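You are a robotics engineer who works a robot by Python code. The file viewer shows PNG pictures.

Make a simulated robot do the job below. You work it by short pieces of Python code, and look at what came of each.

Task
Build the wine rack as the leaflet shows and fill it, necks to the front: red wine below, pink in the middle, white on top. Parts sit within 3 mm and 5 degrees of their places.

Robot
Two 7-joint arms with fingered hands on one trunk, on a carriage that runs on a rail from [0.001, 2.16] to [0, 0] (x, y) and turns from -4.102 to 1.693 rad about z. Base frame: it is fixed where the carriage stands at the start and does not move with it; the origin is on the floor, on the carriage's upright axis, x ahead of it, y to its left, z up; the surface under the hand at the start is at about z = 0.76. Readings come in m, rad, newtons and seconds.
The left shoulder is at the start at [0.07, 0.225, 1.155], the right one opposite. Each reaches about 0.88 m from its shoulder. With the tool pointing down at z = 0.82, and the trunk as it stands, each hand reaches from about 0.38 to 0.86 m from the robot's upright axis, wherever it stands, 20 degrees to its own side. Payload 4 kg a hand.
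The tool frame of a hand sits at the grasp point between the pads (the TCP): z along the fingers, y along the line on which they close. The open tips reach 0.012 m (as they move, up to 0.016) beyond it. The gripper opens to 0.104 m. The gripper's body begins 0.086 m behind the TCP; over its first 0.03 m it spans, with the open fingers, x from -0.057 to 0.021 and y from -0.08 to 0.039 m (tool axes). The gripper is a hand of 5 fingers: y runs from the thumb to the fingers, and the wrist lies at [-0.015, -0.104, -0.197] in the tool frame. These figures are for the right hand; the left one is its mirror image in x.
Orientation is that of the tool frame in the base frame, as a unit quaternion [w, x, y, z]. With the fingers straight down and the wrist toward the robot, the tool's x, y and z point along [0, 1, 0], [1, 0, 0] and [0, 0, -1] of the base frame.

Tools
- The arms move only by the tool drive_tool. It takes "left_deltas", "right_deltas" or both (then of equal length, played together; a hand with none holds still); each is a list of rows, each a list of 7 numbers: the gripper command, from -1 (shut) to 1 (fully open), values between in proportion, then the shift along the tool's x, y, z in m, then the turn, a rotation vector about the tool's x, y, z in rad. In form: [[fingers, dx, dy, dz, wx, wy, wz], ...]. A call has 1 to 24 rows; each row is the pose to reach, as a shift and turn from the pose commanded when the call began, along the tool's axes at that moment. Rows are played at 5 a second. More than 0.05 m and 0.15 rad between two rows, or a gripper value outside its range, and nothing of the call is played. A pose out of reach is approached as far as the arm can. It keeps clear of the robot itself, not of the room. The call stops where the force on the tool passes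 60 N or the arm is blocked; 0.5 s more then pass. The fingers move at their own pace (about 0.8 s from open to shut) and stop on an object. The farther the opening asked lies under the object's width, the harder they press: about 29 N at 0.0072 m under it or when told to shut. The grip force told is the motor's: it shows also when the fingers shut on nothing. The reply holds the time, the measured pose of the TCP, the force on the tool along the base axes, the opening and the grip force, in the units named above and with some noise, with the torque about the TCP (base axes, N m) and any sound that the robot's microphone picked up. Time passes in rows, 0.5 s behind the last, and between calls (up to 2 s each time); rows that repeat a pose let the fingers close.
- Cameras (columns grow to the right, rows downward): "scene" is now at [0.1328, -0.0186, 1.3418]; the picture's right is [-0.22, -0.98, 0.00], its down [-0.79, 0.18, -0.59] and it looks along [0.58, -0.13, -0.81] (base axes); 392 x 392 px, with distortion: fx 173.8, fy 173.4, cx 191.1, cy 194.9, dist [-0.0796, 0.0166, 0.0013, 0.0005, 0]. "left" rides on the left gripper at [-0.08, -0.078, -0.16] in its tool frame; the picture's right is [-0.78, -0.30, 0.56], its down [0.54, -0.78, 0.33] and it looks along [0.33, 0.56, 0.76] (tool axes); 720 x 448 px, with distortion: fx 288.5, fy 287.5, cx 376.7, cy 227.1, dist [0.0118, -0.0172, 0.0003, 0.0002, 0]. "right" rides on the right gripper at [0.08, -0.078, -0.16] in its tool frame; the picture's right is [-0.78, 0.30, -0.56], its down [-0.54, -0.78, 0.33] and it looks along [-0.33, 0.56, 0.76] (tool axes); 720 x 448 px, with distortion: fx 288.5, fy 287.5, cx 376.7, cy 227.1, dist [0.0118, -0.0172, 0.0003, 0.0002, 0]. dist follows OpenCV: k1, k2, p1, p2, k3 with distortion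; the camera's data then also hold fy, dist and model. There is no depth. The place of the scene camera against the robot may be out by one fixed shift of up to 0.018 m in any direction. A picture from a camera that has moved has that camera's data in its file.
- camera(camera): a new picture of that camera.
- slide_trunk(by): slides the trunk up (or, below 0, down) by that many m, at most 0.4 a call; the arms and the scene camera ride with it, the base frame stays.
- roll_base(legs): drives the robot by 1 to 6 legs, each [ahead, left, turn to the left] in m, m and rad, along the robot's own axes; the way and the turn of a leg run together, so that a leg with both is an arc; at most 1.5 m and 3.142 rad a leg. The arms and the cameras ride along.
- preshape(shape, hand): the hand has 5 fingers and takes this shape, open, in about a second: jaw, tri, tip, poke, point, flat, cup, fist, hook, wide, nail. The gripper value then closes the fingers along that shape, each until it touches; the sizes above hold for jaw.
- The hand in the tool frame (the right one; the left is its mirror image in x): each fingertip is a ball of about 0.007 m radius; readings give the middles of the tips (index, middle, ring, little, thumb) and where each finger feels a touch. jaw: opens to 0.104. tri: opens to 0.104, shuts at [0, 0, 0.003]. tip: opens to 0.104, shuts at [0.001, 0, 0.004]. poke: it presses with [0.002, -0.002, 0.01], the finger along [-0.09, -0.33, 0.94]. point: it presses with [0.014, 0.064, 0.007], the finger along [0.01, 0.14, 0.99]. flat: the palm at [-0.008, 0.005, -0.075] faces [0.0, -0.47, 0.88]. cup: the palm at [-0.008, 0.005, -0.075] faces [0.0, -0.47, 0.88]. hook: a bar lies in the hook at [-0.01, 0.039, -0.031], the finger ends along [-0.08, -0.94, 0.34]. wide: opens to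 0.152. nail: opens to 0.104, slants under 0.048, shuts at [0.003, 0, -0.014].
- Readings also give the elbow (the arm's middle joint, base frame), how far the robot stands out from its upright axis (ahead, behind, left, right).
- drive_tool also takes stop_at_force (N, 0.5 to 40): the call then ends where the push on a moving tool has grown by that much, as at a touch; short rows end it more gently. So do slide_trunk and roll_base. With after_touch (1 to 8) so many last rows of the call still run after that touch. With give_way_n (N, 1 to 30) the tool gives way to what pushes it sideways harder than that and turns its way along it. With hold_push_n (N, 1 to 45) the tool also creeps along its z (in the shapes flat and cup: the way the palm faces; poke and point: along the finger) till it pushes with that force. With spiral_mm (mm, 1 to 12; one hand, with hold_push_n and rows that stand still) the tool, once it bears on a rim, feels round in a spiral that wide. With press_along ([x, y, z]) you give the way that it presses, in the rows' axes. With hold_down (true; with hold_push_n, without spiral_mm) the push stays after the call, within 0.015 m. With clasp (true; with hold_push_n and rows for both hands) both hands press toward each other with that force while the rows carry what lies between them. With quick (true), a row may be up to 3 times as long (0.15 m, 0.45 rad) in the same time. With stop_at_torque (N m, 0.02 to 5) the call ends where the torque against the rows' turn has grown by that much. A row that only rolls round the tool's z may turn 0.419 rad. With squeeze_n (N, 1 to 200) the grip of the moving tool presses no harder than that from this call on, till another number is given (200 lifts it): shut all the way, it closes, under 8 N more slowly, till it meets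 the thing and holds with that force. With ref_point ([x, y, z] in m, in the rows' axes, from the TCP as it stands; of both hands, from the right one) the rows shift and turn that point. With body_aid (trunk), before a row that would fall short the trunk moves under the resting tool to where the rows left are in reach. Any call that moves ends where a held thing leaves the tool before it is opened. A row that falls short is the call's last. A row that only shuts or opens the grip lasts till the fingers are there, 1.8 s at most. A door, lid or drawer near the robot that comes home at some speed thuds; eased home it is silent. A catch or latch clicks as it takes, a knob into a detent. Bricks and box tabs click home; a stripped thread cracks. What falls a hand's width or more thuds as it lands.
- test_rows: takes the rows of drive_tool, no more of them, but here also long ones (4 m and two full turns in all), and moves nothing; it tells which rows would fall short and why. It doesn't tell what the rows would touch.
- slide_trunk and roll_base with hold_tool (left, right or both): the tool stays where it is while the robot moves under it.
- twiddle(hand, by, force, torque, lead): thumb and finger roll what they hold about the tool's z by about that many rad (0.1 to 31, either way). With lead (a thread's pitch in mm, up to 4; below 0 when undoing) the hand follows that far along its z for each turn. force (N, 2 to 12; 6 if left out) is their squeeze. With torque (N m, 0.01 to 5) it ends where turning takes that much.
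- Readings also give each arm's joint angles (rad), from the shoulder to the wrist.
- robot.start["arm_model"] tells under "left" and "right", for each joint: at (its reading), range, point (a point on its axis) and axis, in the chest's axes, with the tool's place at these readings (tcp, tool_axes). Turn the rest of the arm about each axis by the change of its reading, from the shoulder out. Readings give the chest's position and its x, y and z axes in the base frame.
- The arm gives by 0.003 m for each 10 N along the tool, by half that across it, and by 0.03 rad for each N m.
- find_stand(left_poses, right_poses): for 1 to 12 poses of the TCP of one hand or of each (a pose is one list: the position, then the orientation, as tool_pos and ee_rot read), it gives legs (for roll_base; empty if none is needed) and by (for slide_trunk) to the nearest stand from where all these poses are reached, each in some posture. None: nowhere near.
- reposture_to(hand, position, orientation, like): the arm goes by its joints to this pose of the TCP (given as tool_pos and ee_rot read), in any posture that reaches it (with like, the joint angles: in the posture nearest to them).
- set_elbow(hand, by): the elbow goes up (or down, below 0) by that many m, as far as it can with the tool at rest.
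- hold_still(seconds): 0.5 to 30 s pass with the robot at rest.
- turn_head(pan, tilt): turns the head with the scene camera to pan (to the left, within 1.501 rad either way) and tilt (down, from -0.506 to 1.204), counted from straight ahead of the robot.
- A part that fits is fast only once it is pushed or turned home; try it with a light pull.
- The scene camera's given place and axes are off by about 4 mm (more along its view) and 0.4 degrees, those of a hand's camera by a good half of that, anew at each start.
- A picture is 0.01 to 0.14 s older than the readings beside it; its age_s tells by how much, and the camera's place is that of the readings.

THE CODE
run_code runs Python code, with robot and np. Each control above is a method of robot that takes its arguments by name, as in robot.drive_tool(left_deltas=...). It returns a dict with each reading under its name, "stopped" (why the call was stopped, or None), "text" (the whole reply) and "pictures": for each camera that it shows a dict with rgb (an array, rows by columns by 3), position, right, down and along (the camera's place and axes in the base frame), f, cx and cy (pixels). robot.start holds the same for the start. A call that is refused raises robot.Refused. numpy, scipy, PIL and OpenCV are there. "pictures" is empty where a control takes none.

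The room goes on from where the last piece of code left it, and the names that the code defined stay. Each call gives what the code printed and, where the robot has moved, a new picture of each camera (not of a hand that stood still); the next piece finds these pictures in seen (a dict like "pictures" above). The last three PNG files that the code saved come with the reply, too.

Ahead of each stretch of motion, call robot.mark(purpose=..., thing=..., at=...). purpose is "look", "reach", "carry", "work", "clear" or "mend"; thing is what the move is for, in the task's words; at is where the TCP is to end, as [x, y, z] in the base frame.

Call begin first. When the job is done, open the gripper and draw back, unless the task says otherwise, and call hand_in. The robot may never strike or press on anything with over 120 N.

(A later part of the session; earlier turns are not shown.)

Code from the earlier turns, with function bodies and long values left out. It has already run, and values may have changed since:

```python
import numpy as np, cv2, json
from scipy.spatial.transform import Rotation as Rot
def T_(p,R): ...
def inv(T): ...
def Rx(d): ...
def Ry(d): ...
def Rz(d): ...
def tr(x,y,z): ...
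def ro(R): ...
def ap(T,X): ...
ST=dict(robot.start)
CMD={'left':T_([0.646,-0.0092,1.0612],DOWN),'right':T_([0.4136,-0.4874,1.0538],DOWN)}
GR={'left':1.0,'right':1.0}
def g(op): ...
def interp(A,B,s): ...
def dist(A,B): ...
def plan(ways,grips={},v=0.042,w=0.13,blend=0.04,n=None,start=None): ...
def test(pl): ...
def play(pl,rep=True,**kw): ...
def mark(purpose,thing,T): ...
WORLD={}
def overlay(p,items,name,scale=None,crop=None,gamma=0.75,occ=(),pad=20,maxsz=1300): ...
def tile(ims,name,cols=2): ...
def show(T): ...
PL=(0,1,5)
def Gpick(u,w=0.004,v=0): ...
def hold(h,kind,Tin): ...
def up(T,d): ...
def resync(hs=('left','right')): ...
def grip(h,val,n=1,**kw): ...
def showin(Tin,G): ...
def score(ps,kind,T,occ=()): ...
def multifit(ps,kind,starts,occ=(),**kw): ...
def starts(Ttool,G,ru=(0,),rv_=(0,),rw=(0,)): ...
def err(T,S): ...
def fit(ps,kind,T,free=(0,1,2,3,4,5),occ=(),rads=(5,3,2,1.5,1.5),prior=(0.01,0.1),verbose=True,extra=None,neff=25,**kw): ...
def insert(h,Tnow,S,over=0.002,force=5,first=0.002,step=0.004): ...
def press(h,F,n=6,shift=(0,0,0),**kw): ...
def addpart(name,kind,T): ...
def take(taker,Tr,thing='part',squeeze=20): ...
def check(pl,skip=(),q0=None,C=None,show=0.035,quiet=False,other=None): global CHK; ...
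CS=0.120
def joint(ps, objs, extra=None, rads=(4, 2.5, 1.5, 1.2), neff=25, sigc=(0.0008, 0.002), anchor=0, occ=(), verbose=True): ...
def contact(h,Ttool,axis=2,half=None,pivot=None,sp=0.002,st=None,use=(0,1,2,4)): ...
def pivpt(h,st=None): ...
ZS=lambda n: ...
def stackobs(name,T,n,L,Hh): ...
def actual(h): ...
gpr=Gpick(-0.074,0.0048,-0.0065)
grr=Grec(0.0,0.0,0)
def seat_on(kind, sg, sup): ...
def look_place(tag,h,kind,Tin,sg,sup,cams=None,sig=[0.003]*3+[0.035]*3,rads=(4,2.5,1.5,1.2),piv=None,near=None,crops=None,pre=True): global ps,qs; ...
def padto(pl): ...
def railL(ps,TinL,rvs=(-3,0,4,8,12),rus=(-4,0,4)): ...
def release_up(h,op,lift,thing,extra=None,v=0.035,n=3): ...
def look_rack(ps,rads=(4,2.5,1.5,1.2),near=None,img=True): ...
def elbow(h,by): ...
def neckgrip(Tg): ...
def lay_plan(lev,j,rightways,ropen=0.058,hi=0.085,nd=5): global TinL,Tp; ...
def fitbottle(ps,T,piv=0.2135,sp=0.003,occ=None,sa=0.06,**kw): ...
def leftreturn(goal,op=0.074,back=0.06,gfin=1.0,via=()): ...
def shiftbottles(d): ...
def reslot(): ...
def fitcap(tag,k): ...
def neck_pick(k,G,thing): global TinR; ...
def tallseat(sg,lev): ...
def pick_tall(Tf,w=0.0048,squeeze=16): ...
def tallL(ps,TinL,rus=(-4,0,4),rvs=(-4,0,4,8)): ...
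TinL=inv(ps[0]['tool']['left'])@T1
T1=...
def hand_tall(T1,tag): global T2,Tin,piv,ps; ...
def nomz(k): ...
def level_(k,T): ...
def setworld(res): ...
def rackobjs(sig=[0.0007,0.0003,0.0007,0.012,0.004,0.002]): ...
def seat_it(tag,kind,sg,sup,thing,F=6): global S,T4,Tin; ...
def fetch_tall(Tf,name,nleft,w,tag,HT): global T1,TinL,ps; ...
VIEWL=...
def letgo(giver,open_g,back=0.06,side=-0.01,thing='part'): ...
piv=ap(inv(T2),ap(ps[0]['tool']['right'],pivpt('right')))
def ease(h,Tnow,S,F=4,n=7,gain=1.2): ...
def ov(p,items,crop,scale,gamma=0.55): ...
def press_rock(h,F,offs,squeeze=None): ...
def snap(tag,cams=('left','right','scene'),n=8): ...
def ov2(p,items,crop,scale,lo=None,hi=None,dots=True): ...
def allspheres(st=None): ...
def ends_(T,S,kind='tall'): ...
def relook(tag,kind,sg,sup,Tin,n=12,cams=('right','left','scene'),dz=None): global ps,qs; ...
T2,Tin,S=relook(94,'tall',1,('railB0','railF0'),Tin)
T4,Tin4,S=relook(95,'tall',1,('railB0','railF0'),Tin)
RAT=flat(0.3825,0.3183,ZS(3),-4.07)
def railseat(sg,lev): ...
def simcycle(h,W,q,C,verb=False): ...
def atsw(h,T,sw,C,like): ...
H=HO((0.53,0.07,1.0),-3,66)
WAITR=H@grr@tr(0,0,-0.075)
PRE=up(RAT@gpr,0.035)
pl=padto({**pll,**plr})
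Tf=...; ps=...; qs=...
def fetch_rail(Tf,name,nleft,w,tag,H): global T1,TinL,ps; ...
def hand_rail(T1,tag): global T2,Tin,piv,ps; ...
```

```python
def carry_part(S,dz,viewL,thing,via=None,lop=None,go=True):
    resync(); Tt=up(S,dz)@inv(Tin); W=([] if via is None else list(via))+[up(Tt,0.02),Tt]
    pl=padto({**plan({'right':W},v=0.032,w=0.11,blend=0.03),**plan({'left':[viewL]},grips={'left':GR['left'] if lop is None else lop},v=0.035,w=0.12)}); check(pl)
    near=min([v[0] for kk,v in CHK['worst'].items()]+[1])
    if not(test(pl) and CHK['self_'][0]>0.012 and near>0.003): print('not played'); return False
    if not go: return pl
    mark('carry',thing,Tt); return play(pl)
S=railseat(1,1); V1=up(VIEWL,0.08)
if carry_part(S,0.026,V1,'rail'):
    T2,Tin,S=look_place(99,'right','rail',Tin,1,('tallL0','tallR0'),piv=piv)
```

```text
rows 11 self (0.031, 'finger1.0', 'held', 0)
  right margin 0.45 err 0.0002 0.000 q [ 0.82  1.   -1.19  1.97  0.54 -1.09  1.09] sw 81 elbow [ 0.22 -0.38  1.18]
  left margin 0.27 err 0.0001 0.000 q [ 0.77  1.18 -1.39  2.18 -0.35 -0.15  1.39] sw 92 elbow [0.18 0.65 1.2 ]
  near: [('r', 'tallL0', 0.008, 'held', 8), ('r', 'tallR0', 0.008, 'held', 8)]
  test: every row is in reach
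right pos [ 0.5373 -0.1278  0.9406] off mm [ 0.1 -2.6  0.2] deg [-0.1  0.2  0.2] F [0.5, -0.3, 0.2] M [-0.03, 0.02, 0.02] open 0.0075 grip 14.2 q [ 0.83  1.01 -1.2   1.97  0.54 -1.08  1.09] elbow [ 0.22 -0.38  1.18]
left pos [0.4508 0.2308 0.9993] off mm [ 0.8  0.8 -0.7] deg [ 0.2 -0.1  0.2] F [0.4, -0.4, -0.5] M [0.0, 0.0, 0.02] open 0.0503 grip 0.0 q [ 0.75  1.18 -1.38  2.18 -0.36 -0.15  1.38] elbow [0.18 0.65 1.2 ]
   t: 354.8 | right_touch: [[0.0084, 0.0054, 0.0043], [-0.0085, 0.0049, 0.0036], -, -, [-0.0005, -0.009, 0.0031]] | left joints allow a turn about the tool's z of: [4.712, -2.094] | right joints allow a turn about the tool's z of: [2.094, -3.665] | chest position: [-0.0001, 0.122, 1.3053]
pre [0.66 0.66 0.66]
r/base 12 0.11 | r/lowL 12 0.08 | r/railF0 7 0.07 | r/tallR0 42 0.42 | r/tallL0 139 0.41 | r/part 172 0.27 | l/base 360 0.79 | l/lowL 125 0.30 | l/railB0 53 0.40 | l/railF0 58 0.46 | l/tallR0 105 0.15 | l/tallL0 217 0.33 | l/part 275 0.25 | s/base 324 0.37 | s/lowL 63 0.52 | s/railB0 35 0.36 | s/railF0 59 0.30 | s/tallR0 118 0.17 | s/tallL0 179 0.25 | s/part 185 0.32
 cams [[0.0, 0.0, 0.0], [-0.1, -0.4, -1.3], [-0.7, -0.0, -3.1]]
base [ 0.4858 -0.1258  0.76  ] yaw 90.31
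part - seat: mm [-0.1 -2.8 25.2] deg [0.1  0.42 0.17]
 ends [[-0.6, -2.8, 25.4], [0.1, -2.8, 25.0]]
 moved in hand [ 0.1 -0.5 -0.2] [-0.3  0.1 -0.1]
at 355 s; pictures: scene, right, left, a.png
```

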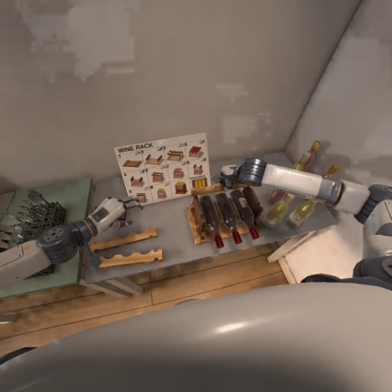

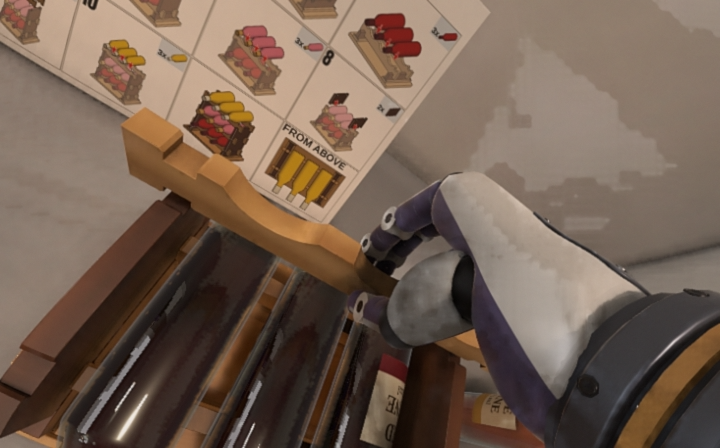

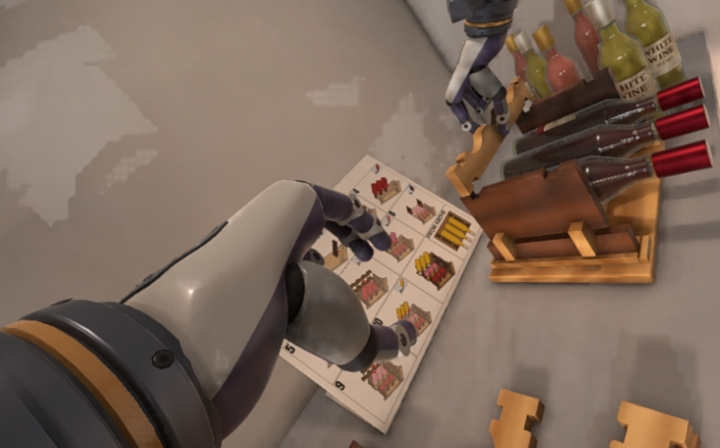

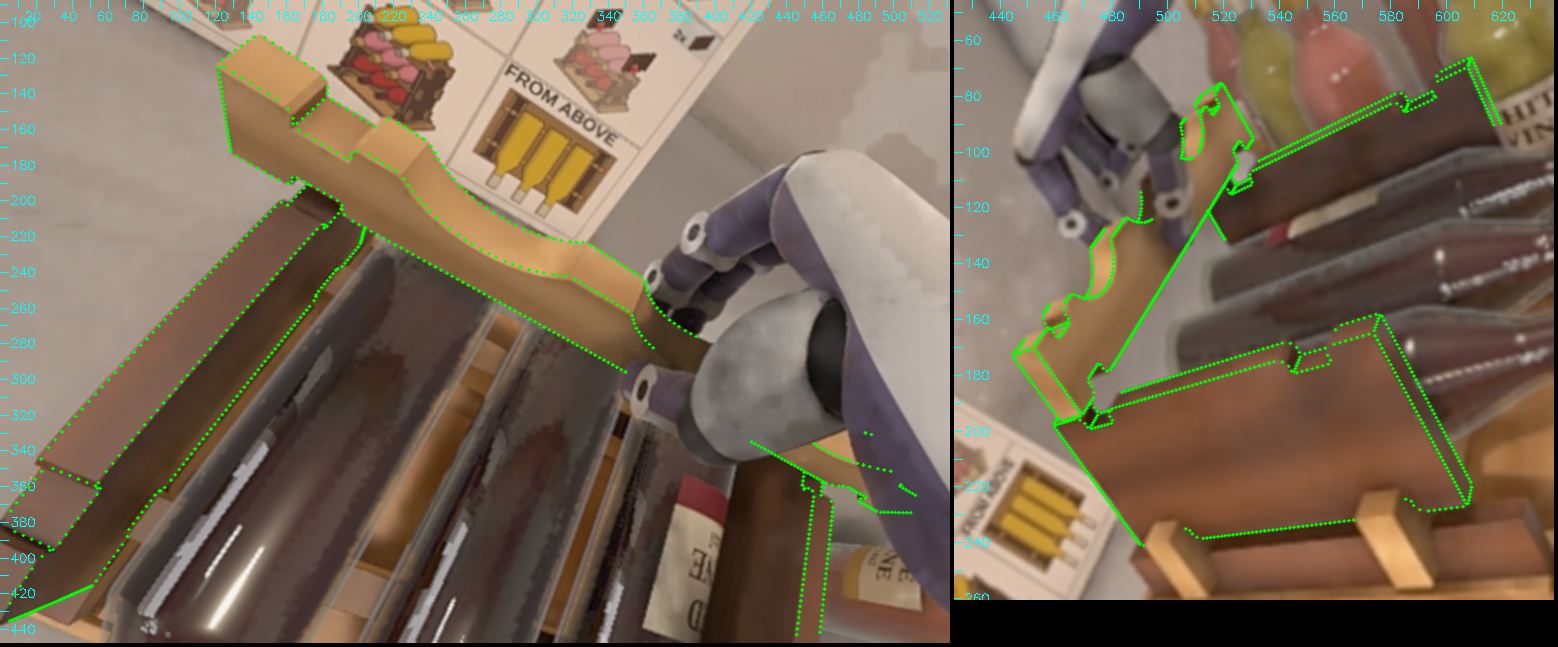

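```python
HS={'low':0.02,'tall':0.045,'rail':0.021}
def endrel(T,kind,sg,supT,supk):
    # each notch of the part against the notch of its support (mm, base axes)
    out=[]
    for Ts in supT:
        if kind=='rail': n=min([ap(Ts,[u,HS[supk]-0.008,0]) for u in(-0.05,0.05)],key=lambda X:-sg*X[0]); c=[ap(T,[u,-0.013,0]) for u in(-CS,CS)]
        else: n=min([ap(Ts,[u,HS[supk]-0.008,0]) for u in(-CS,CS)],key=lambda X:-sg*X[1]); c=[ap(T,[u,-0.037,0]) for u in(-0.05,0.05)]
        out.append((min(c,key=lambda X:np.linalg.norm((X-n)[:2]))-n)*1e3)
    return np.array(out)
def relook(tag,kind,sg,sup,Tin,n=12,cams=('right','left','scene'),new=True,var=((0,0),(2,0),(-2,0),(0,2),(0,-2)),img=True,near=None):
    global ps,qs,RES
    if new: ps=snap(tag,cams,n=n)
    A=ps[0]['tool']['right']; ex=contact('right',A,pivot=piv); sig=[0.003]*3+[0.035]*3; T0=A@Tin; outs=[]; Pv=T_(piv,np.eye(3)); sk=WORLD[sup[0]][0]
    for a,b in var:
        T=T0@Pv@ro(Rx(a)@Ry(b))@inv(Pv); objs=rackobjs()
        if near: objs={k:v for k,v in objs.items() if k in near or k=='base' or k in sup}
        for k in sup: objs[k]['sig']=[0.0012,0.0005,0.0012,0.015,0.009 if sk=='tall' else 0.005,0.003]
        objs['part']=dict(kind=kind,T=T,sig=sig)
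        res,q=joint(ps,objs,extra={'part':ex},rads=(4,2.5,1.5,1.2),verbose=False,occ=[WORLD[k] for k in WORLD if k not in objs])
        S1=seat_on(kind,sg,(sk,res[sup[0]],res[sup[1]])); T=res['part']; sc=[score([p],kind,T,list(WORLD.values())) for p in q]
        print(np.round(sc,2),endrel(T,kind,sg,[res[k] for k in sup],sk).round(1).tolist(),np.degrees(Rot.from_matrix((T@inv(S1))[:3,:3]).as_rotvec()).round(1)); outs.append((sum(sc),T,res,q,S1))
    outs.sort(key=lambda o:-o[0]); _,T,res,qs,S1=outs[0]; RES=res; setworld(res); print('best',sup,endrel(T,kind,sg,[res[k] for k in sup],sk).round(1).tolist()); err(T,S1)
    D=inv(Tin)@inv(A)@T; print(' moved in hand',(D[:3,3]*1e3).round(1),np.degrees(Rot.from_matrix(D[:3,:3]).as_rotvec()).round(1))
    if img:
        ims=[]
        for i,q in enumerate(qs[:2]):
            try: ims.append(overlay(q,[(kind,T)]+[(sk,res[k]) for k in sup],None,maxsz=[1000,700][i],occ=[WORLD[k] for k in WORLD if k not in sup]))
            except Exception as e: print(e)
        tile(ims,'a.png')
    return T,inv(A)@T,S1
T2,Tin,S=relook(99,'rail',1,('tallL0','tallR0'),Tin,new=False,var=((0,0),(2,0)))
for k in('tallL0','tallR0'): print(k,RES[k][:3,3],np.degrees(Rot.from_matrix(RES[k][:3,:3]@Rx(90).T).as_rotvec()).round(2))
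```

```text
[0.66 0.74 0.69] [[-0.5, -3.5, 25.4], [0.2, -2.4, 24.9]] [0.1 0.4 0.2]
[0.65 0.74 0.69] [[-0.6, -3.5, 25.4], [0.2, -2.4, 24.9]] [0.1 0.3 0.2]
best ('tallL0', 'tallR0') [[-0.5, -3.5, 25.4], [0.2, -2.4, 24.9]]
part - seat: mm [-0.1 -2.9 25.1] deg [0.09 0.4  0.19]
 moved in hand [0.  0.1 0. ] [ 0. -0.  0.]
tallL0 [ 0.4857 -0.005   0.8696] [-0.37 -0.05  0.22]
tallR0 [ 0.485  -0.2463  0.8698] [-1.34  0.05 -0.38]
at 355 s; pictures: a.png
```

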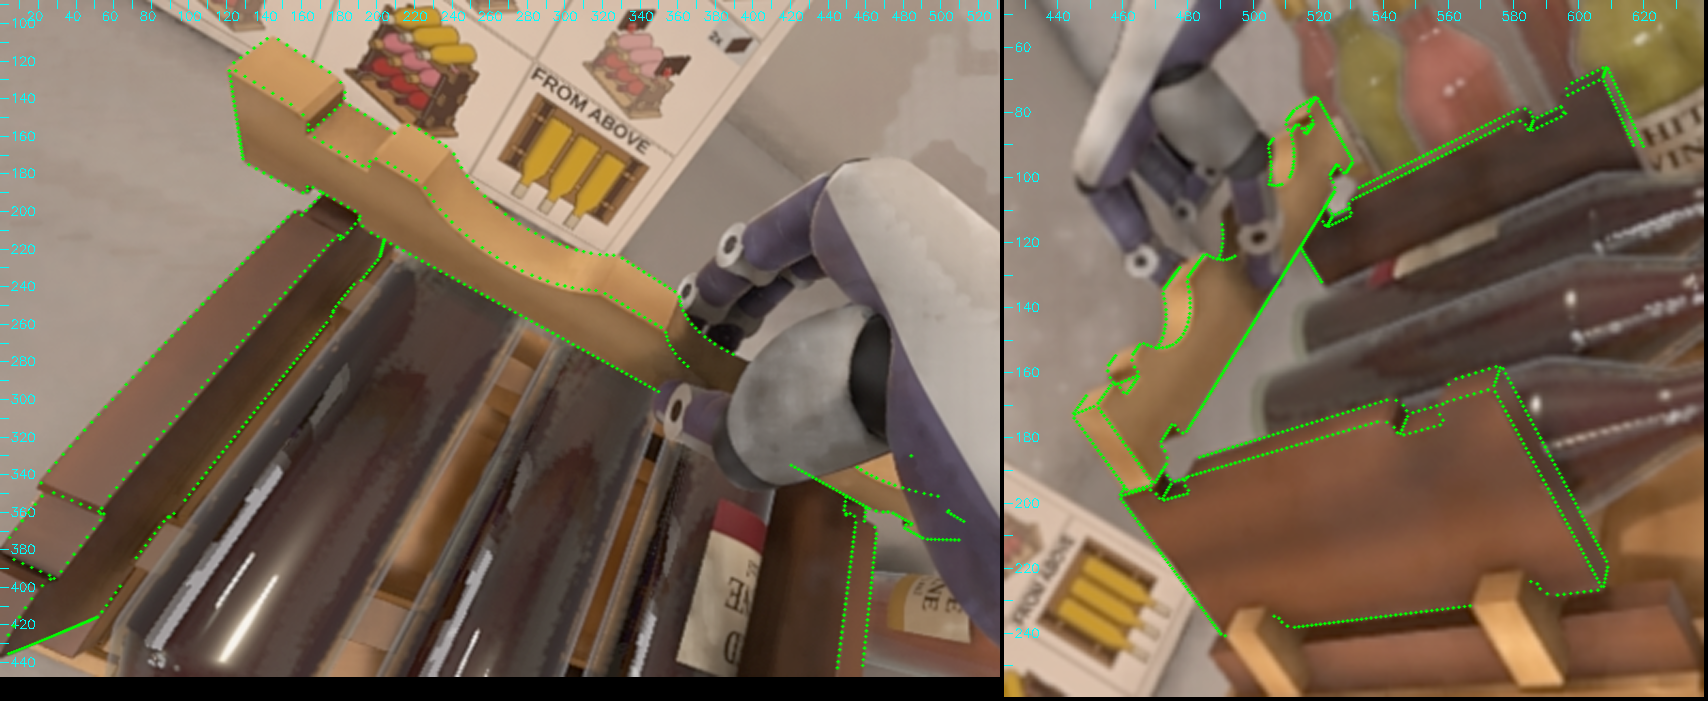

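```python
def align2(T,S,dz,gain=0.8,v=0.006,thing='rail'):
    A=ps[0]['tool']['right']; CMD['right']=A; d0=T[2,3]-S[2,3]; Sg=interp(up(T,-d0),S,gain); Tt=up(Sg,dz)@inv(T)@A
    T1_=up(Sg,max(dz,(d0+dz)/2+0.002))@inv(T)@A; mark('carry',thing,Tt)
    return play(plan({'right':[T1_,Tt]},v=v,w=0.025,blend=0.004))
align2(T2,S,0.0125)
T2,Tin,S=relook(100,'rail',1,('tallL0','tallR0'),Tin,var=((0,0),(2,0),(-2,0)))
```

```text
right pos [ 0.5369 -0.1239  0.9298] off mm [-0.5  1.   1.9] deg [ 0.1  0.3 -0.3] F [-1.0, -0.2, 0.0] M [0.01, -0.01, 0.02] open 0.0077 grip 13.9 q [ 0.81  0.99 -1.2   1.95  0.51 -1.08  1.11] elbow [ 0.22 -0.38  1.17]
   t: 356.1 | right_touch: [[0.0087, 0.0045, 0.0038], [-0.0097, 0.0035, 0.0043], -, -, [-0.0003, -0.009, 0.0033]] | right joints allow a turn about the tool's z of: [2.094, -3.665] | chest position: [-0.0002, 0.1219, 1.3053]
[0.24 0.48 0.71] [[2.7, 0.9, 14.0], [-4.0, 2.1, 14.0]] [ 0.   2.4 -1.6]
[0.19 0.51 0.72] [[3.0, 0.2, 13.9], [-4.1, 1.3, 14.3]] [-0.1  0.5 -1.7]
[0.26 0.52 0.7 ] [[3.7, -0.1, 12.2], [-6.5, 1.5, 16.1]] [-0.9  3.8 -2.5]
best ('tallL0', 'tallR0') [[3.7, -0.1, 12.2], [-6.5, 1.5, 16.1]]
part - seat: mm [-0.5  0.9 14.1] deg [-0.87  3.78 -2.48]
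 moved in hand [ 0.4 -0.5 -0.9] [-3.4 -1.9  1. ]
at 356 s; pictures: scene, right, a.png
```

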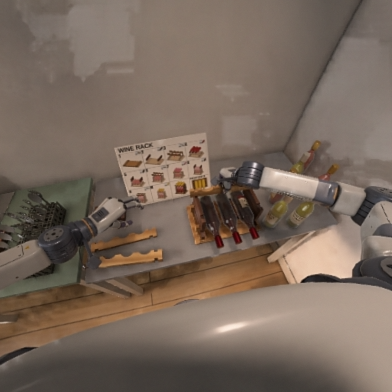

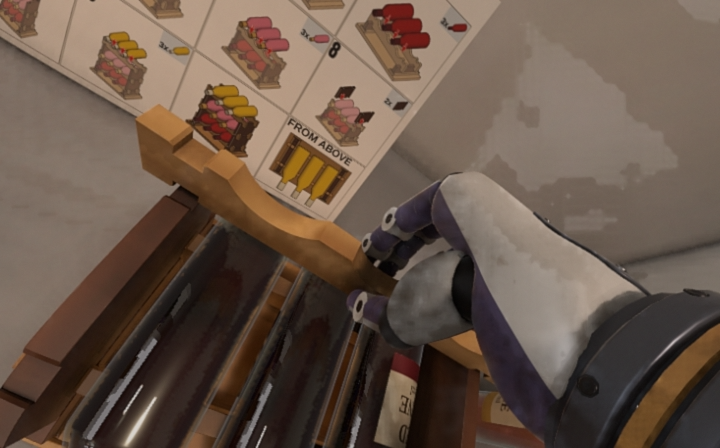

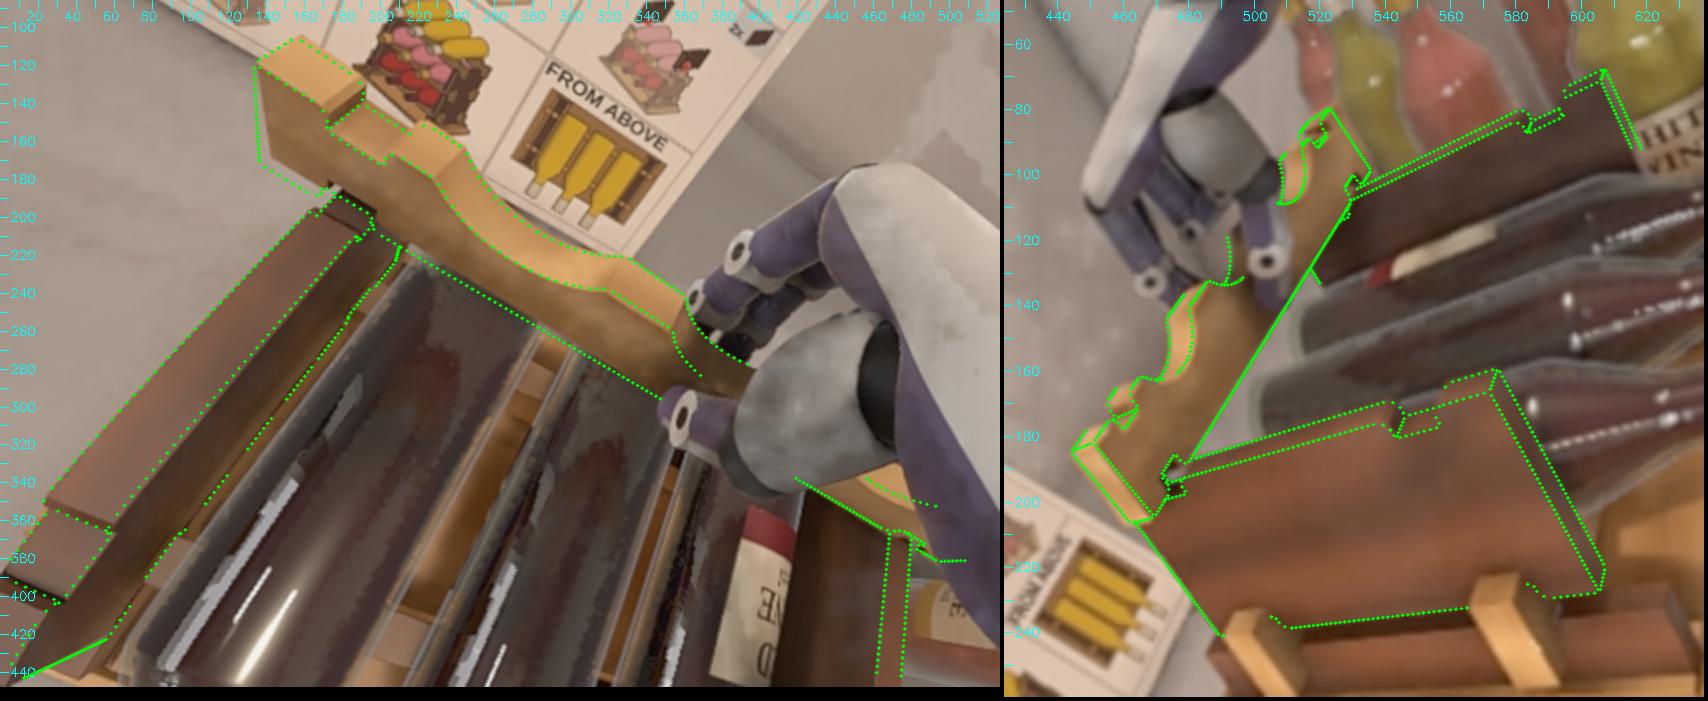

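```python
A=ps[0]['tool']['right']; print(ST['right_fingertips'])
Tq=multifit(ps[:2],'rail',starts(A,grr,ru=(-6,-3,0,3,6,9),rv_=(-6,-3,0,3),rw=(-2,0,2)),extra=contact('right',A,pivot=piv),prior=(0.005,0.1),occ=list(WORLD.values()))
showin(inv(A)@Tq,grr)
T2,Tin,S=relook(100,'rail',1,('tallL0','tallR0'),inv(A)@Tq,new=False,var=((0,0),))
```

```text
[[0.0085, 0.0102, 0.0041], [-0.0098, 0.0089, 0.0038], [-0.026, -0.0044, -0.0655], [-0.0368, -0.0047, -0.071], [0.0003, -0.0136, 0.0029]]
scores [np.float64(0.44), np.float64(0.42), np.float64(0.42), np.float64(0.42), np.float64(0.42), np.float64(0.42)]
 fit rail n [190, 250] med 0.58 moved [ 0.2  0.5  0.4  0.7 -0.1  0.2] sd [0.13 0.22 0.13 0.21 0.07 0.12]
in hand: part moved (u,v,w) mm [1.3 3.7 1.5] deg [-1.1 -2.6  1.7]
[0.66 0.73 0.76] [[6.6, -0.1, 11.4], [-9.3, 1.6, 17.9]] [-1.5  0.9 -3.8]
best ('tallL0', 'tallR0') [[6.6, -0.1, 11.4], [-9.3, 1.6, 17.9]]
part - seat: mm [-1.1  1.1 14.6] deg [-1.54  0.92 -3.81]
 moved in hand [-0.4  0.9  0. ] [-1.  -0.3  0.8]
at 356 s; pictures: a.png
```

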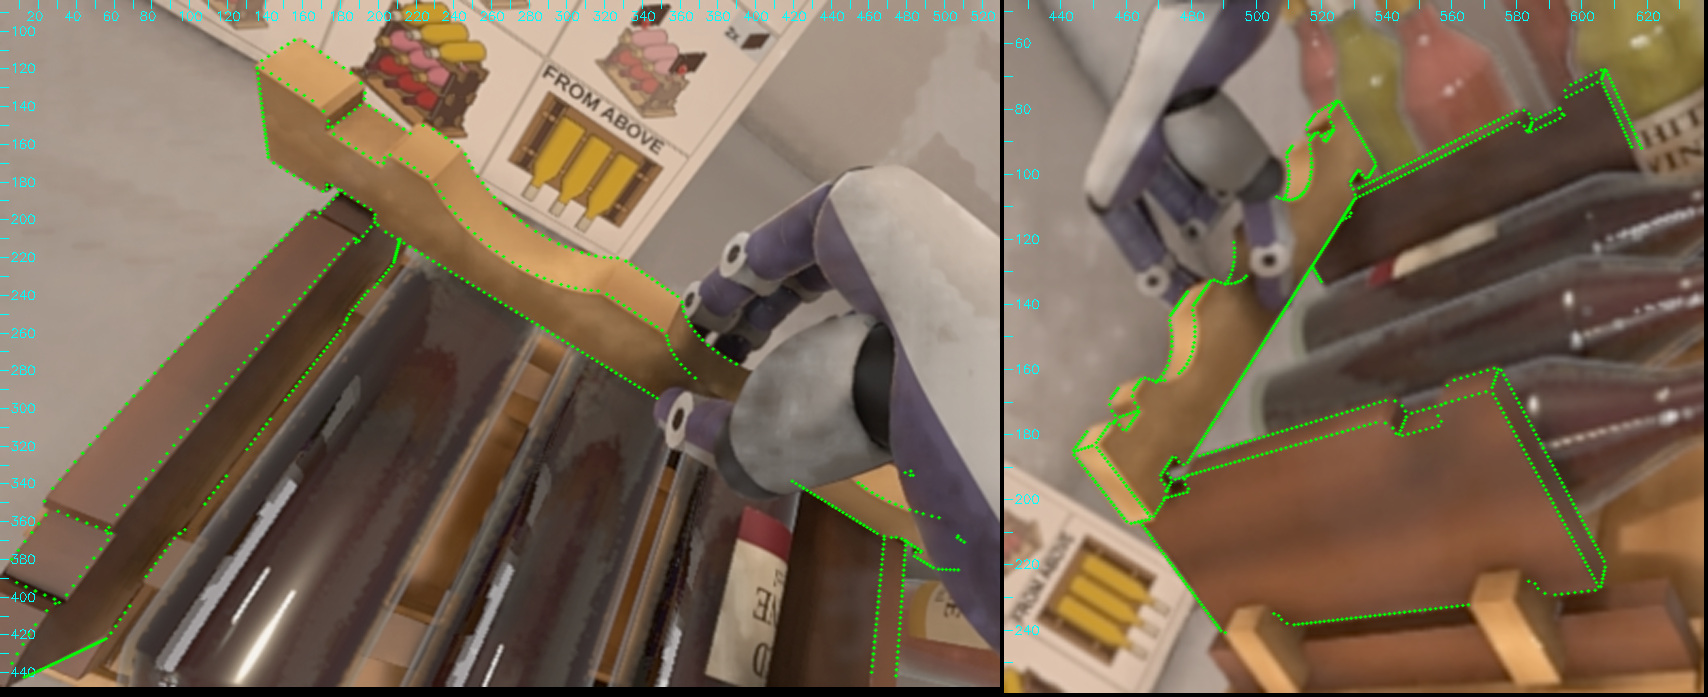

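```python
A=ps[0]['tool']['right']; CMD['right']=A; d0=T2[2,3]-S[2,3]; Sg=interp(up(T2,-d0),S,0.9); Sg[:3,3]=up(T2,-d0)[:3,3]*0.3+S[:3,3]*0.7; Tt=up(Sg,0.0165)@inv(T2)@A; mark('mend','rail',Tt)
play({'right':[(interp(A,Tt,s),-1) for s in(0.1,0.3,0.55,0.8,0.95,1)]})
def relook2(tag,kind,sg,sup,Tin,G=None,**kw):
    global ps
    ps=snap(tag,('right','left','scene'),n=12); A=ps[0]['tool']['right']; Pv=T_(piv,np.eye(3)); ex=contact('right',A,pivot=piv); occ=list(WORLD.values()); out=[]
    for a in(-3,0,3):
        for b in(-4,-2,0,2,4):
            for c in(-1.5,0,1.5):
                try:
                    T=fit(ps[:1],kind,A@Tin@Pv@ro(Rx(a)@Ry(b)@Rz(c))@inv(Pv),extra=ex,occ=occ,rads=(7,4,2.5,1.5),prior=(0.004,0.08),verbose=False); out.append((score(ps[:1],kind,T,occ),T))
                except Exception: pass
                if out and out[-1][0]>0.62 and (a,b,c)==(0,0,0): break
    out.sort(key=lambda o:-o[0]); print('pre',[round(float(o[0]),2) for o in out[:5]]); T=out[0][1]; D=inv(Tin)@inv(A)@T; print(' in hand',(D[:3,3]*1e3).round(1),np.degrees(Rot.from_matrix(D[:3,:3]).as_rotvec()).round(1))
    return relook(tag,kind,sg,sup,inv(A)@T,new=False,var=((0,0),(2,0),(-2,0)),**kw)
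import time; t0=time.time()
T2,Tin,S=relook2(101,'rail',1,('tallL0','tallR0'),Tin); print(time.time()-t0)
```

```text
right pos [ 0.5377 -0.1242  0.9312] off mm [-0.6 -0.3 -0.7] deg [-0.1 -0.3  0.1] F [-0.4, -0.3, 0.4] M [-0.01, 0.02, -0.02] open 0.0073 grip 14.1 q [ 0.8   1.02 -1.2   1.95  0.53 -0.99  1.06] elbow [ 0.21 -0.38  1.18]
   t: 357.5 | right_touch: [[0.009, 0.0046, 0.0039], [-0.0103, 0.0048, 0.0041], -, -, [0.0005, -0.0084, 0.0031]] | right joints allow a turn about the tool's z of: [2.094, -3.665] | chest position: [-0.0001, 0.1219, 1.3053]
pre [0.69, 0.69, 0.69, 0.69, 0.69]
 in hand [1.2 0.6 0.3] [-0.1  1.9 -0.4]
[0.67 0.71 0.71] [[-2.9, -1.7, 16.3], [3.5, -0.2, 16.1]] [0.1 0.1 1.5]
[0.67 0.71 0.72] [[-2.4, -1.7, 16.2], [3.6, -0.3, 16.0]] [0.1 0.1 1.4]
[0.67 0.71 0.71] [[-2.9, -1.7, 16.3], [3.5, -0.2, 16.1]] [0.1 0.2 1.5]
best ('tallL0', 'tallR0') [[-2.4, -1.7, 16.2], [3.6, -0.3, 16.0]]
part - seat: mm [ 0.6 -1.  16.1] deg [0.08 0.12 1.43]
 moved in hand [-0.3 -0.5 -0.3] [-0.2 -0.   0. ]
61.87236833572388
at 357 s; pictures: scene, right, a.png
```

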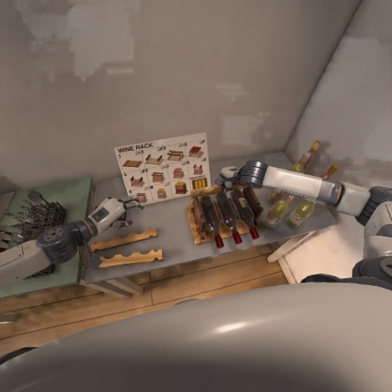

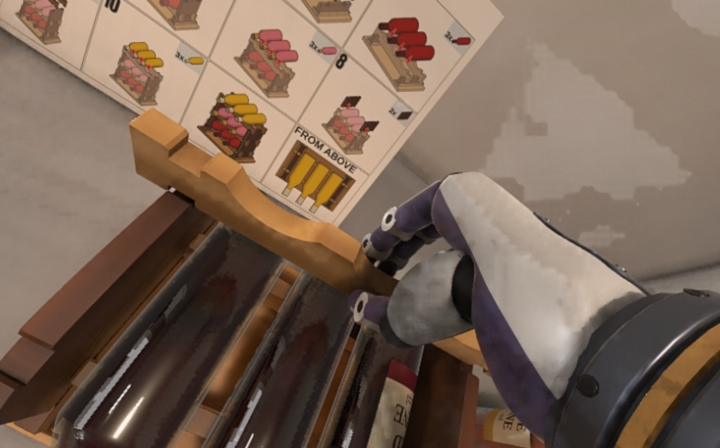

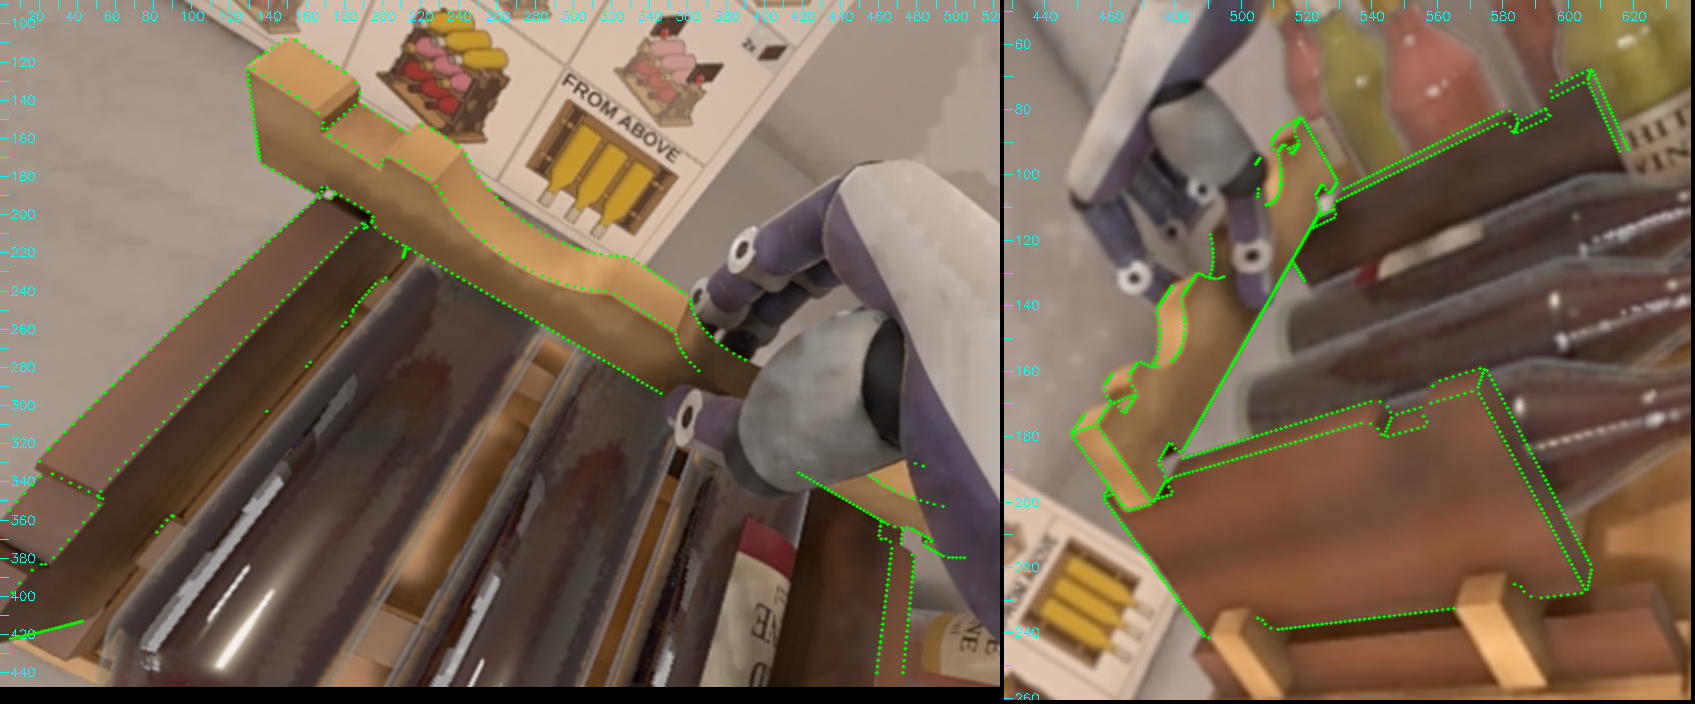

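```python
def nudge(T,S,dz,gain=1.0,gt=0.8,thing='rail',purpose='carry',n=4):
    A=ps[0]['tool']['right']; CMD['right']=A; d0=T[2,3]-S[2,3]; T0=up(T,-d0); Sg=interp(T0,S,gain); Sg[:3,3]=T0[:3,3]*(1-gt)+S[:3,3]*gt; mark(purpose,thing,up(Sg,dz)@inv(T)@A)
    ss={4:((0.3,0),(0.7,0.15),(1,0.55),(1,1)),5:((0.2,0),(0.55,0.1),(0.9,0.35),(1,0.7),(1,1))}[n]
    return play({'right':[(up(interp(T0,Sg,s),d0+(dz-d0)*z)@inv(T)@A,-1) for s,z in ss]})
nudge(T2,S,0.0135)
def relook2(tag,kind,sg,sup,Tin,G=None,new=True,**kw):
    global ps
    if new: ps=snap(tag,('right','left','scene'),n=12)
    A=ps[0]['tool']['right']; Pv=T_(piv,np.eye(3)); ex=contact('right',A,pivot=piv); occ=list(WORLD.values()); out=[]
    cands=sorted([(a,b,c) for a in(-3,0,3) for b in(-4,-2,0,2,4) for c in(-1.5,0,1.5)],key=lambda v:np.linalg.norm(v))
    for i,(a,b,c) in enumerate(cands):
        try:
            T=fit(ps[:1],kind,A@Tin@Pv@ro(Rx(a)@Ry(b)@Rz(c))@inv(Pv),extra=ex,occ=occ,rads=(7,4,2.5,1.5),prior=(0.004,0.08),verbose=False); out.append((score(ps[:1],kind,T,occ),T))
        except Exception: pass
        if i>=4 and out and max(o[0] for o in out)>0.62: break
    out.sort(key=lambda o:-o[0]); print('pre',[round(float(o[0]),2) for o in out[:5]]); T=out[0][1]; D=inv(Tin)@inv(A)@T; print(' in hand',(D[:3,3]*1e3).round(1),np.degrees(Rot.from_matrix(D[:3,:3]).as_rotvec()).round(1))
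    return relook(tag,kind,sg,sup,inv(A)@T,new=False,var=((0,0),(2,0)),**kw)
T2,Tin,S=relook2(102,'rail',1,('tallL0','tallR0'),Tin)
```

```text
right pos [ 0.5371 -0.1251  0.929 ] off mm [-0.5 -1.3  0.2] deg [0.1 0.  0.3] F [1.0, -0.8, -1.3] M [0.0, 0.0, -0.05] open 0.0073 grip 13.9 q [ 0.79  1.02 -1.2   1.96  0.51 -1.    1.09] elbow [ 0.21 -0.38  1.18]
   t: 358.7 | right_touch: [[0.009, 0.0047, 0.0041], [-0.0088, 0.0053, 0.004], -, -, [-0.0012, -0.0093, 0.0037]] | right joints allow a turn about the tool's z of: [2.094, -3.665] | chest position: [-0.0001, 0.1219, 1.3053]
pre [0.67, 0.67, 0.67, 0.66, 0.66]
 in hand [-0.6  0.   0.5] [ 0.  -0.4  0.3]
[0.66 0.74 0.74] [[-0.7, -1.4, 13.4], [-0.6, -1.0, 13.4]] [-0.1  0.   0. ]
[0.66 0.74 0.74] [[-0.7, -1.4, 13.4], [-0.6, -1.0, 13.4]] [-0. -0.  0.]
best ('tallL0', 'tallR0') [[-0.7, -1.4, 13.4], [-0.6, -1.0, 13.4]]
part - seat: mm [-0.7 -1.2 13.4] deg [-0.05  0.    0.04]
 moved in hand [-0.1 -0.2 -0.1] [-0.  0. -0.]
at 359 s; pictures: scene, right, a.png
```

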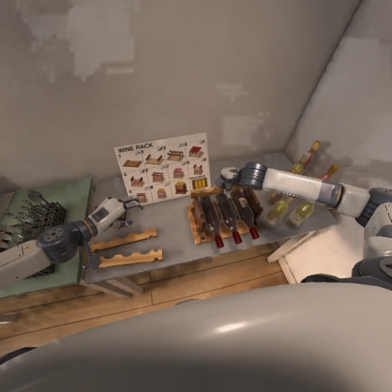

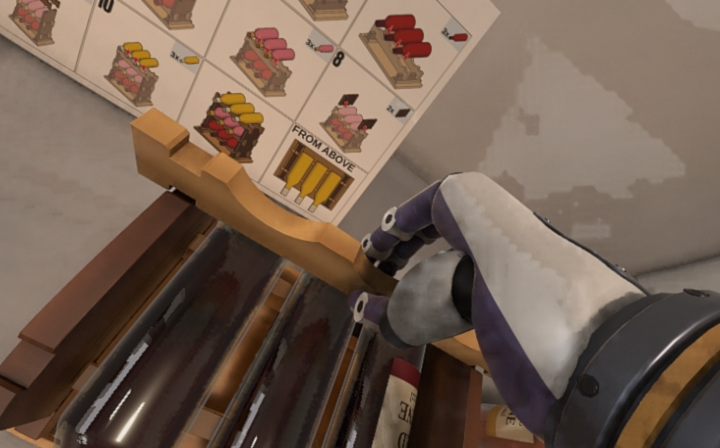

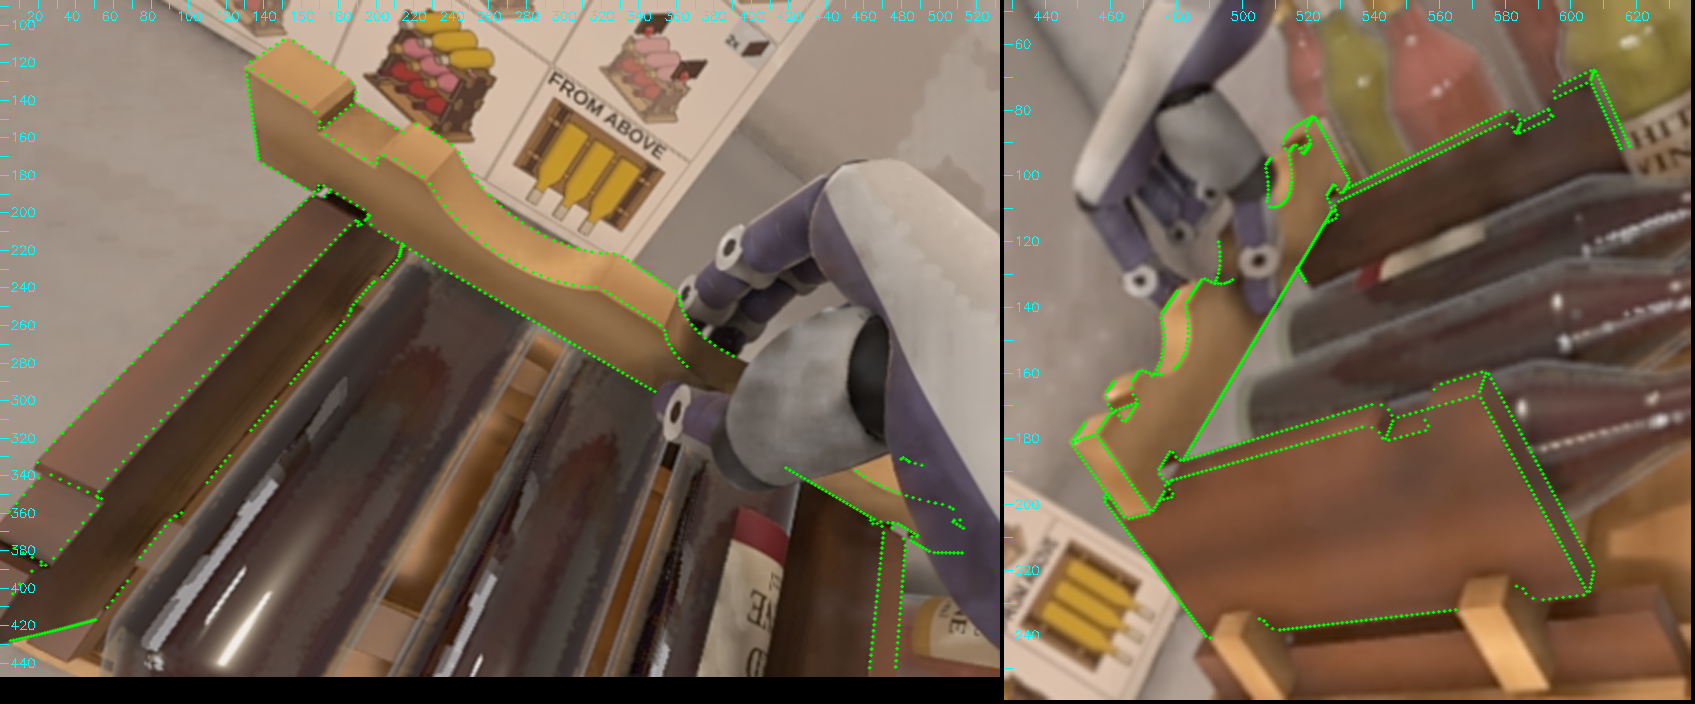

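```python
def seat2(tag,kind,sg,sup,thing,F=6,S_=None,force=6):
    global T4,Tin4,S
    S_=S if S_ is None else S_; mark('carry',thing,S_@inv(Tin))
    T3=insert('right',T2,S_,over=0.003,force=force,first=0.0005,step=0.002); err(T3,S)
    if T3[2,3]-S[2,3]<0.0035:
        mark('work',thing,actual('right')); press('right',F,n=5)
    T4,Tin4,S=relook2(tag,kind,sg,sup,Tin)
seat2(103,'rail',1,('tallL0','tallR0'),'rail')
```

```text
stopped: None | went down mm 13.8 of 13.4
right pos [ 0.5372 -0.1251  0.9164] off mm [-0.4 -1.9  4.1] deg [-0.1  0.   0.2] F [-0.4, 0.4, 1.9] M [0.02, 0.04, -0.05] open 0.0077 grip 14.7 q [ 0.77  1.   -1.2   1.92  0.48 -0.98  1.1 ] elbow [ 0.21 -0.38  1.17]
   t: 360.7 | right_touch: [[0.0087, 0.0057, 0.0034], [-0.0094, 0.0052, 0.0037], -, -, [-0.001, -0.0092, 0.0028]] | right joints allow a turn about the tool's z of: [2.269, -3.665] | chest position: [-0.0006, 0.1222, 1.3054]
part - seat: mm [ 0.1 -1.5 -0.4] deg [-0.05 -0.02  0.01]
stopped: None | moved mm [0.1 0.  0.2]
right pos [ 0.5372 -0.125   0.916 ] off mm [-0.7 -0.3  0.9] deg [-0.   0.1  0.1] F [0.0, -0.1, 5.7] M [-0.02, 0.01, -0.05] open 0.0077 grip 13.7 q [ 0.76  1.   -1.2   1.92  0.48 -0.98  1.1 ] elbow [ 0.21 -0.38  1.17]
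   t: 362.1 | left_mean force: [0.16, 0.23, -0.08] | right_mean force: [-0.58, 0.65, 5.37] | right_touch: [[0.0087, 0.0055, 0.0039], [-0.0094, 0.0048, 0.0041], -, -, [-0.0008, -0.0091, 0.0033]] | right joints allow a turn about the tool's z of: [2.269, -3.665] | chest position: [-0.0007, 0.1224, 1.3055]
pre [0.64, 0.64, 0.64, 0.64, 0.64]
 in hand [ 0.3  0.8 -0.3] [-0.9 -0.2  0.3]
[0.63 0.72 0.77] [[0.5, -0.6, -0.1], [-0.5, 0.1, 0.5]] [-0.1  0.7 -0.2]
[0.63 0.72 0.77] [[0.4, -0.6, -0.0], [-0.5, 0.1, 0.5]] [-0.1  0.6 -0.2]
best ('tallL0', 'tallR0') [[0.4, -0.6, -0.0], [-0.5, 0.1, 0.5]]
part - seat: mm [ 0.1 -0.2  0.2] deg [-0.13  0.64 -0.22]
 moved in hand [ 0.  -0.2 -0.1] [ 0.1  0.1 -0.2]
at 362 s; pictures: scene, right, a.png
```

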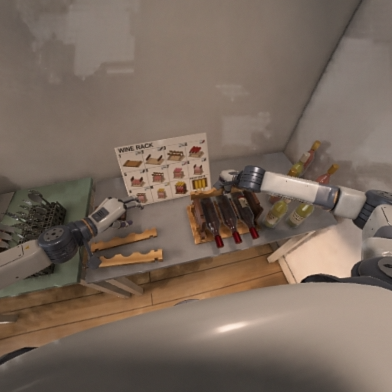

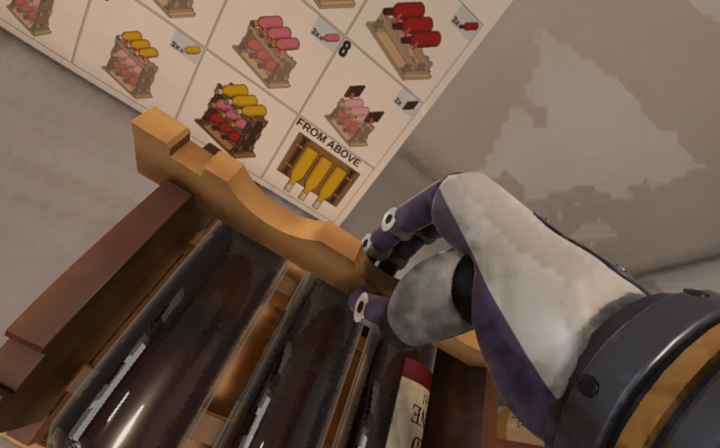

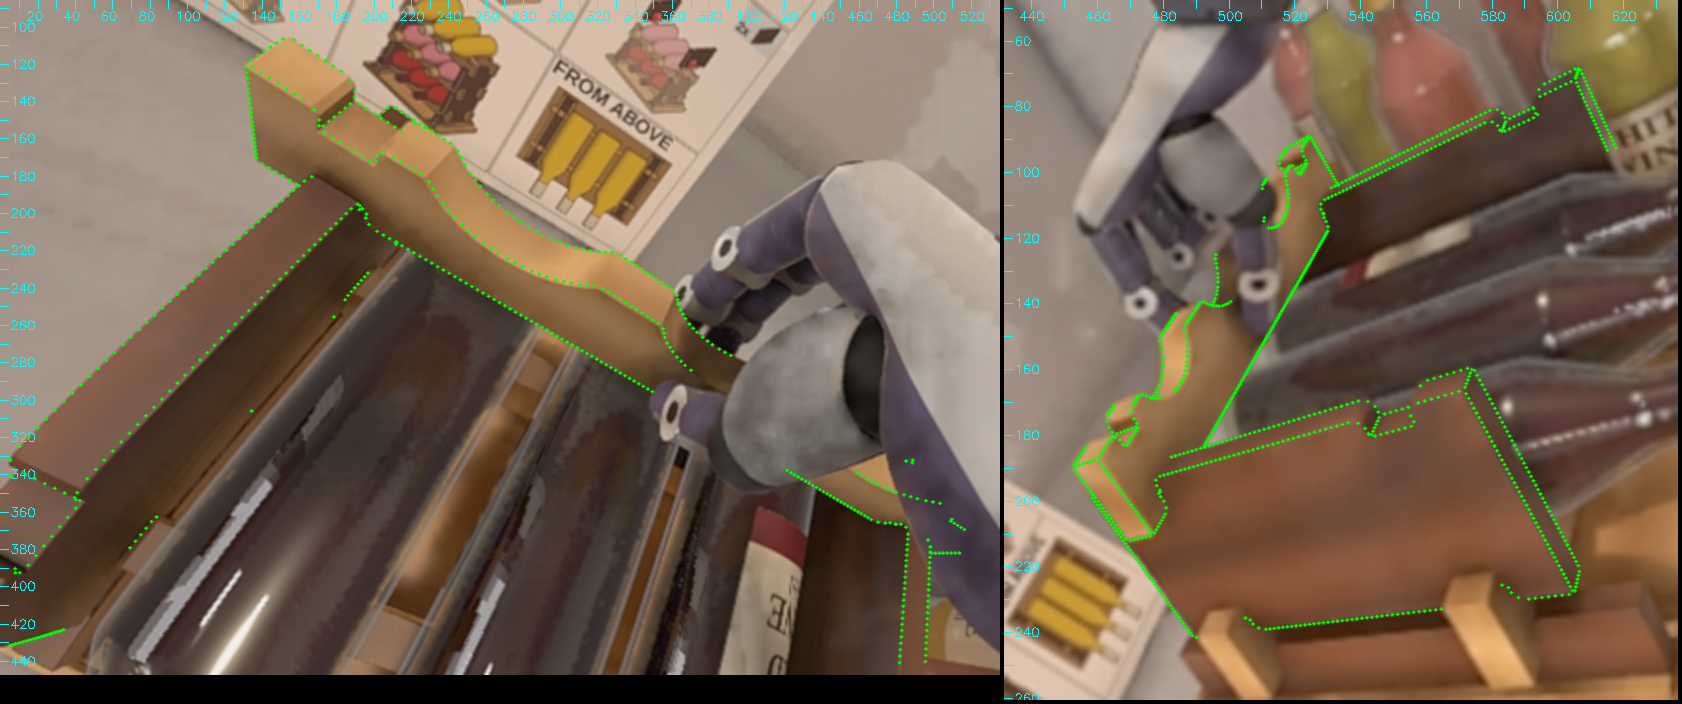

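```python
addpart('railB1','rail',level_('railB1',interp(T4,S,0.5)))
def next_rail(Tn,H,tag,lift=0.06,lop=0.048):
    global ps,Tf,WAITR
    WAITR=H@grr@tr(0,0,-0.075); PRE=up(Tn@gpr,0.035); resync(('left',))
    plr=release_up('right',0.034,lift,'',extra=[WAITR]); plr['right']=[(T,gr if i<6 else g(0.04)) for i,(T,gr) in enumerate(plr['right'])]
    pll=plan({'left':[PRE]},grips={'left':g(lop)},v=0.035,w=0.12)
    pl=padto({**pll,**plr}); check(pl); near=min([v[0] for kk,v in CHK['worst'].items()]+[1])
    if not(test(pl) and CHK['self_'][0]>0.012 and near>0.003): print('not played'); return False
    mark('reach','rail',PRE)
    if not play(pl): return False
    ps=snap(tag); Tf=fit(ps[:1],'railtop',Tn,free=PL,rads=(10,6,4,2.5,1.5),prior=(0.008,0.1)); print(show(Tf),score(ps[:1],'railtop',Tf))
    overlay(ps[0],[('railtop',Tf)],'b.png',maxsz=900); return True
Tn=Tf.copy(); Tn[2,3]=ZS(2)
print(next_rail(Tn,H,104))
```

```text
rows 13 self (0.234, 'finger0.1', 'cam', 0)
  left margin 0.29 err 0.0002 0.000 q [ 0.6   1.2  -1.54  2.1  -0.02 -0.86  1.52] sw 104 elbow [0.15 0.66 1.19]
  right margin 0.26 err 0.0000 0.000 q [ 1.24  0.36 -1.15  1.54  1.04 -1.74  1.07] sw 66 elbow [ 0.38 -0.21  1.21]
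  near: [('r', 'railB1', 0.007, 'finger3.1', 0), ('r', 's0M', 0.019, 'thumb.0', 0), ('l', 'RA', 0.022, 'finger0.0', 10)]
  test: every row is in reach
left pos [0.3847 0.3925 0.8188] off mm [ 1.7 -1.5 -0.5] deg [0.2 0.1 0.1] F [0.6, -0.6, 0.5] M [-0.03, 0.0, -0.01] open 0.0483 grip 0.2 q [ 0.57  1.19 -1.51  2.1  -0.01 -0.87  1.5 ] elbow [0.15 0.65 1.18]
right pos [0.5629 0.0681 1.0648] off mm [ 2.4 -0.3 -3.7] deg [ 0.1  0.1 -0.2] F [-0.5, 0.2, 0.1] M [-0.02, -0.01, 0.0] open 0.0386 grip 0.1 q [ 1.23  0.35 -1.14  1.53  1.02 -1.75  1.07] elbow [ 0.38 -0.21  1.2 ]
   t: 365.7 | left joints allow a turn about the tool's z of: [0.873, -1.92] | right joints allow a turn about the tool's z of: [1.745, -2.269] | chest position: [-0.0001, 0.1216, 1.304]
 fit railtop n [150] med 0.32 moved [-1.  -2.9 -0.5] sd [0.14 0.06 0.04]
[0.3815 0.321  0.7795] yaw -4.54 0.7207088148273216
True
at 366 s; pictures: scene, right, left, b.png
```

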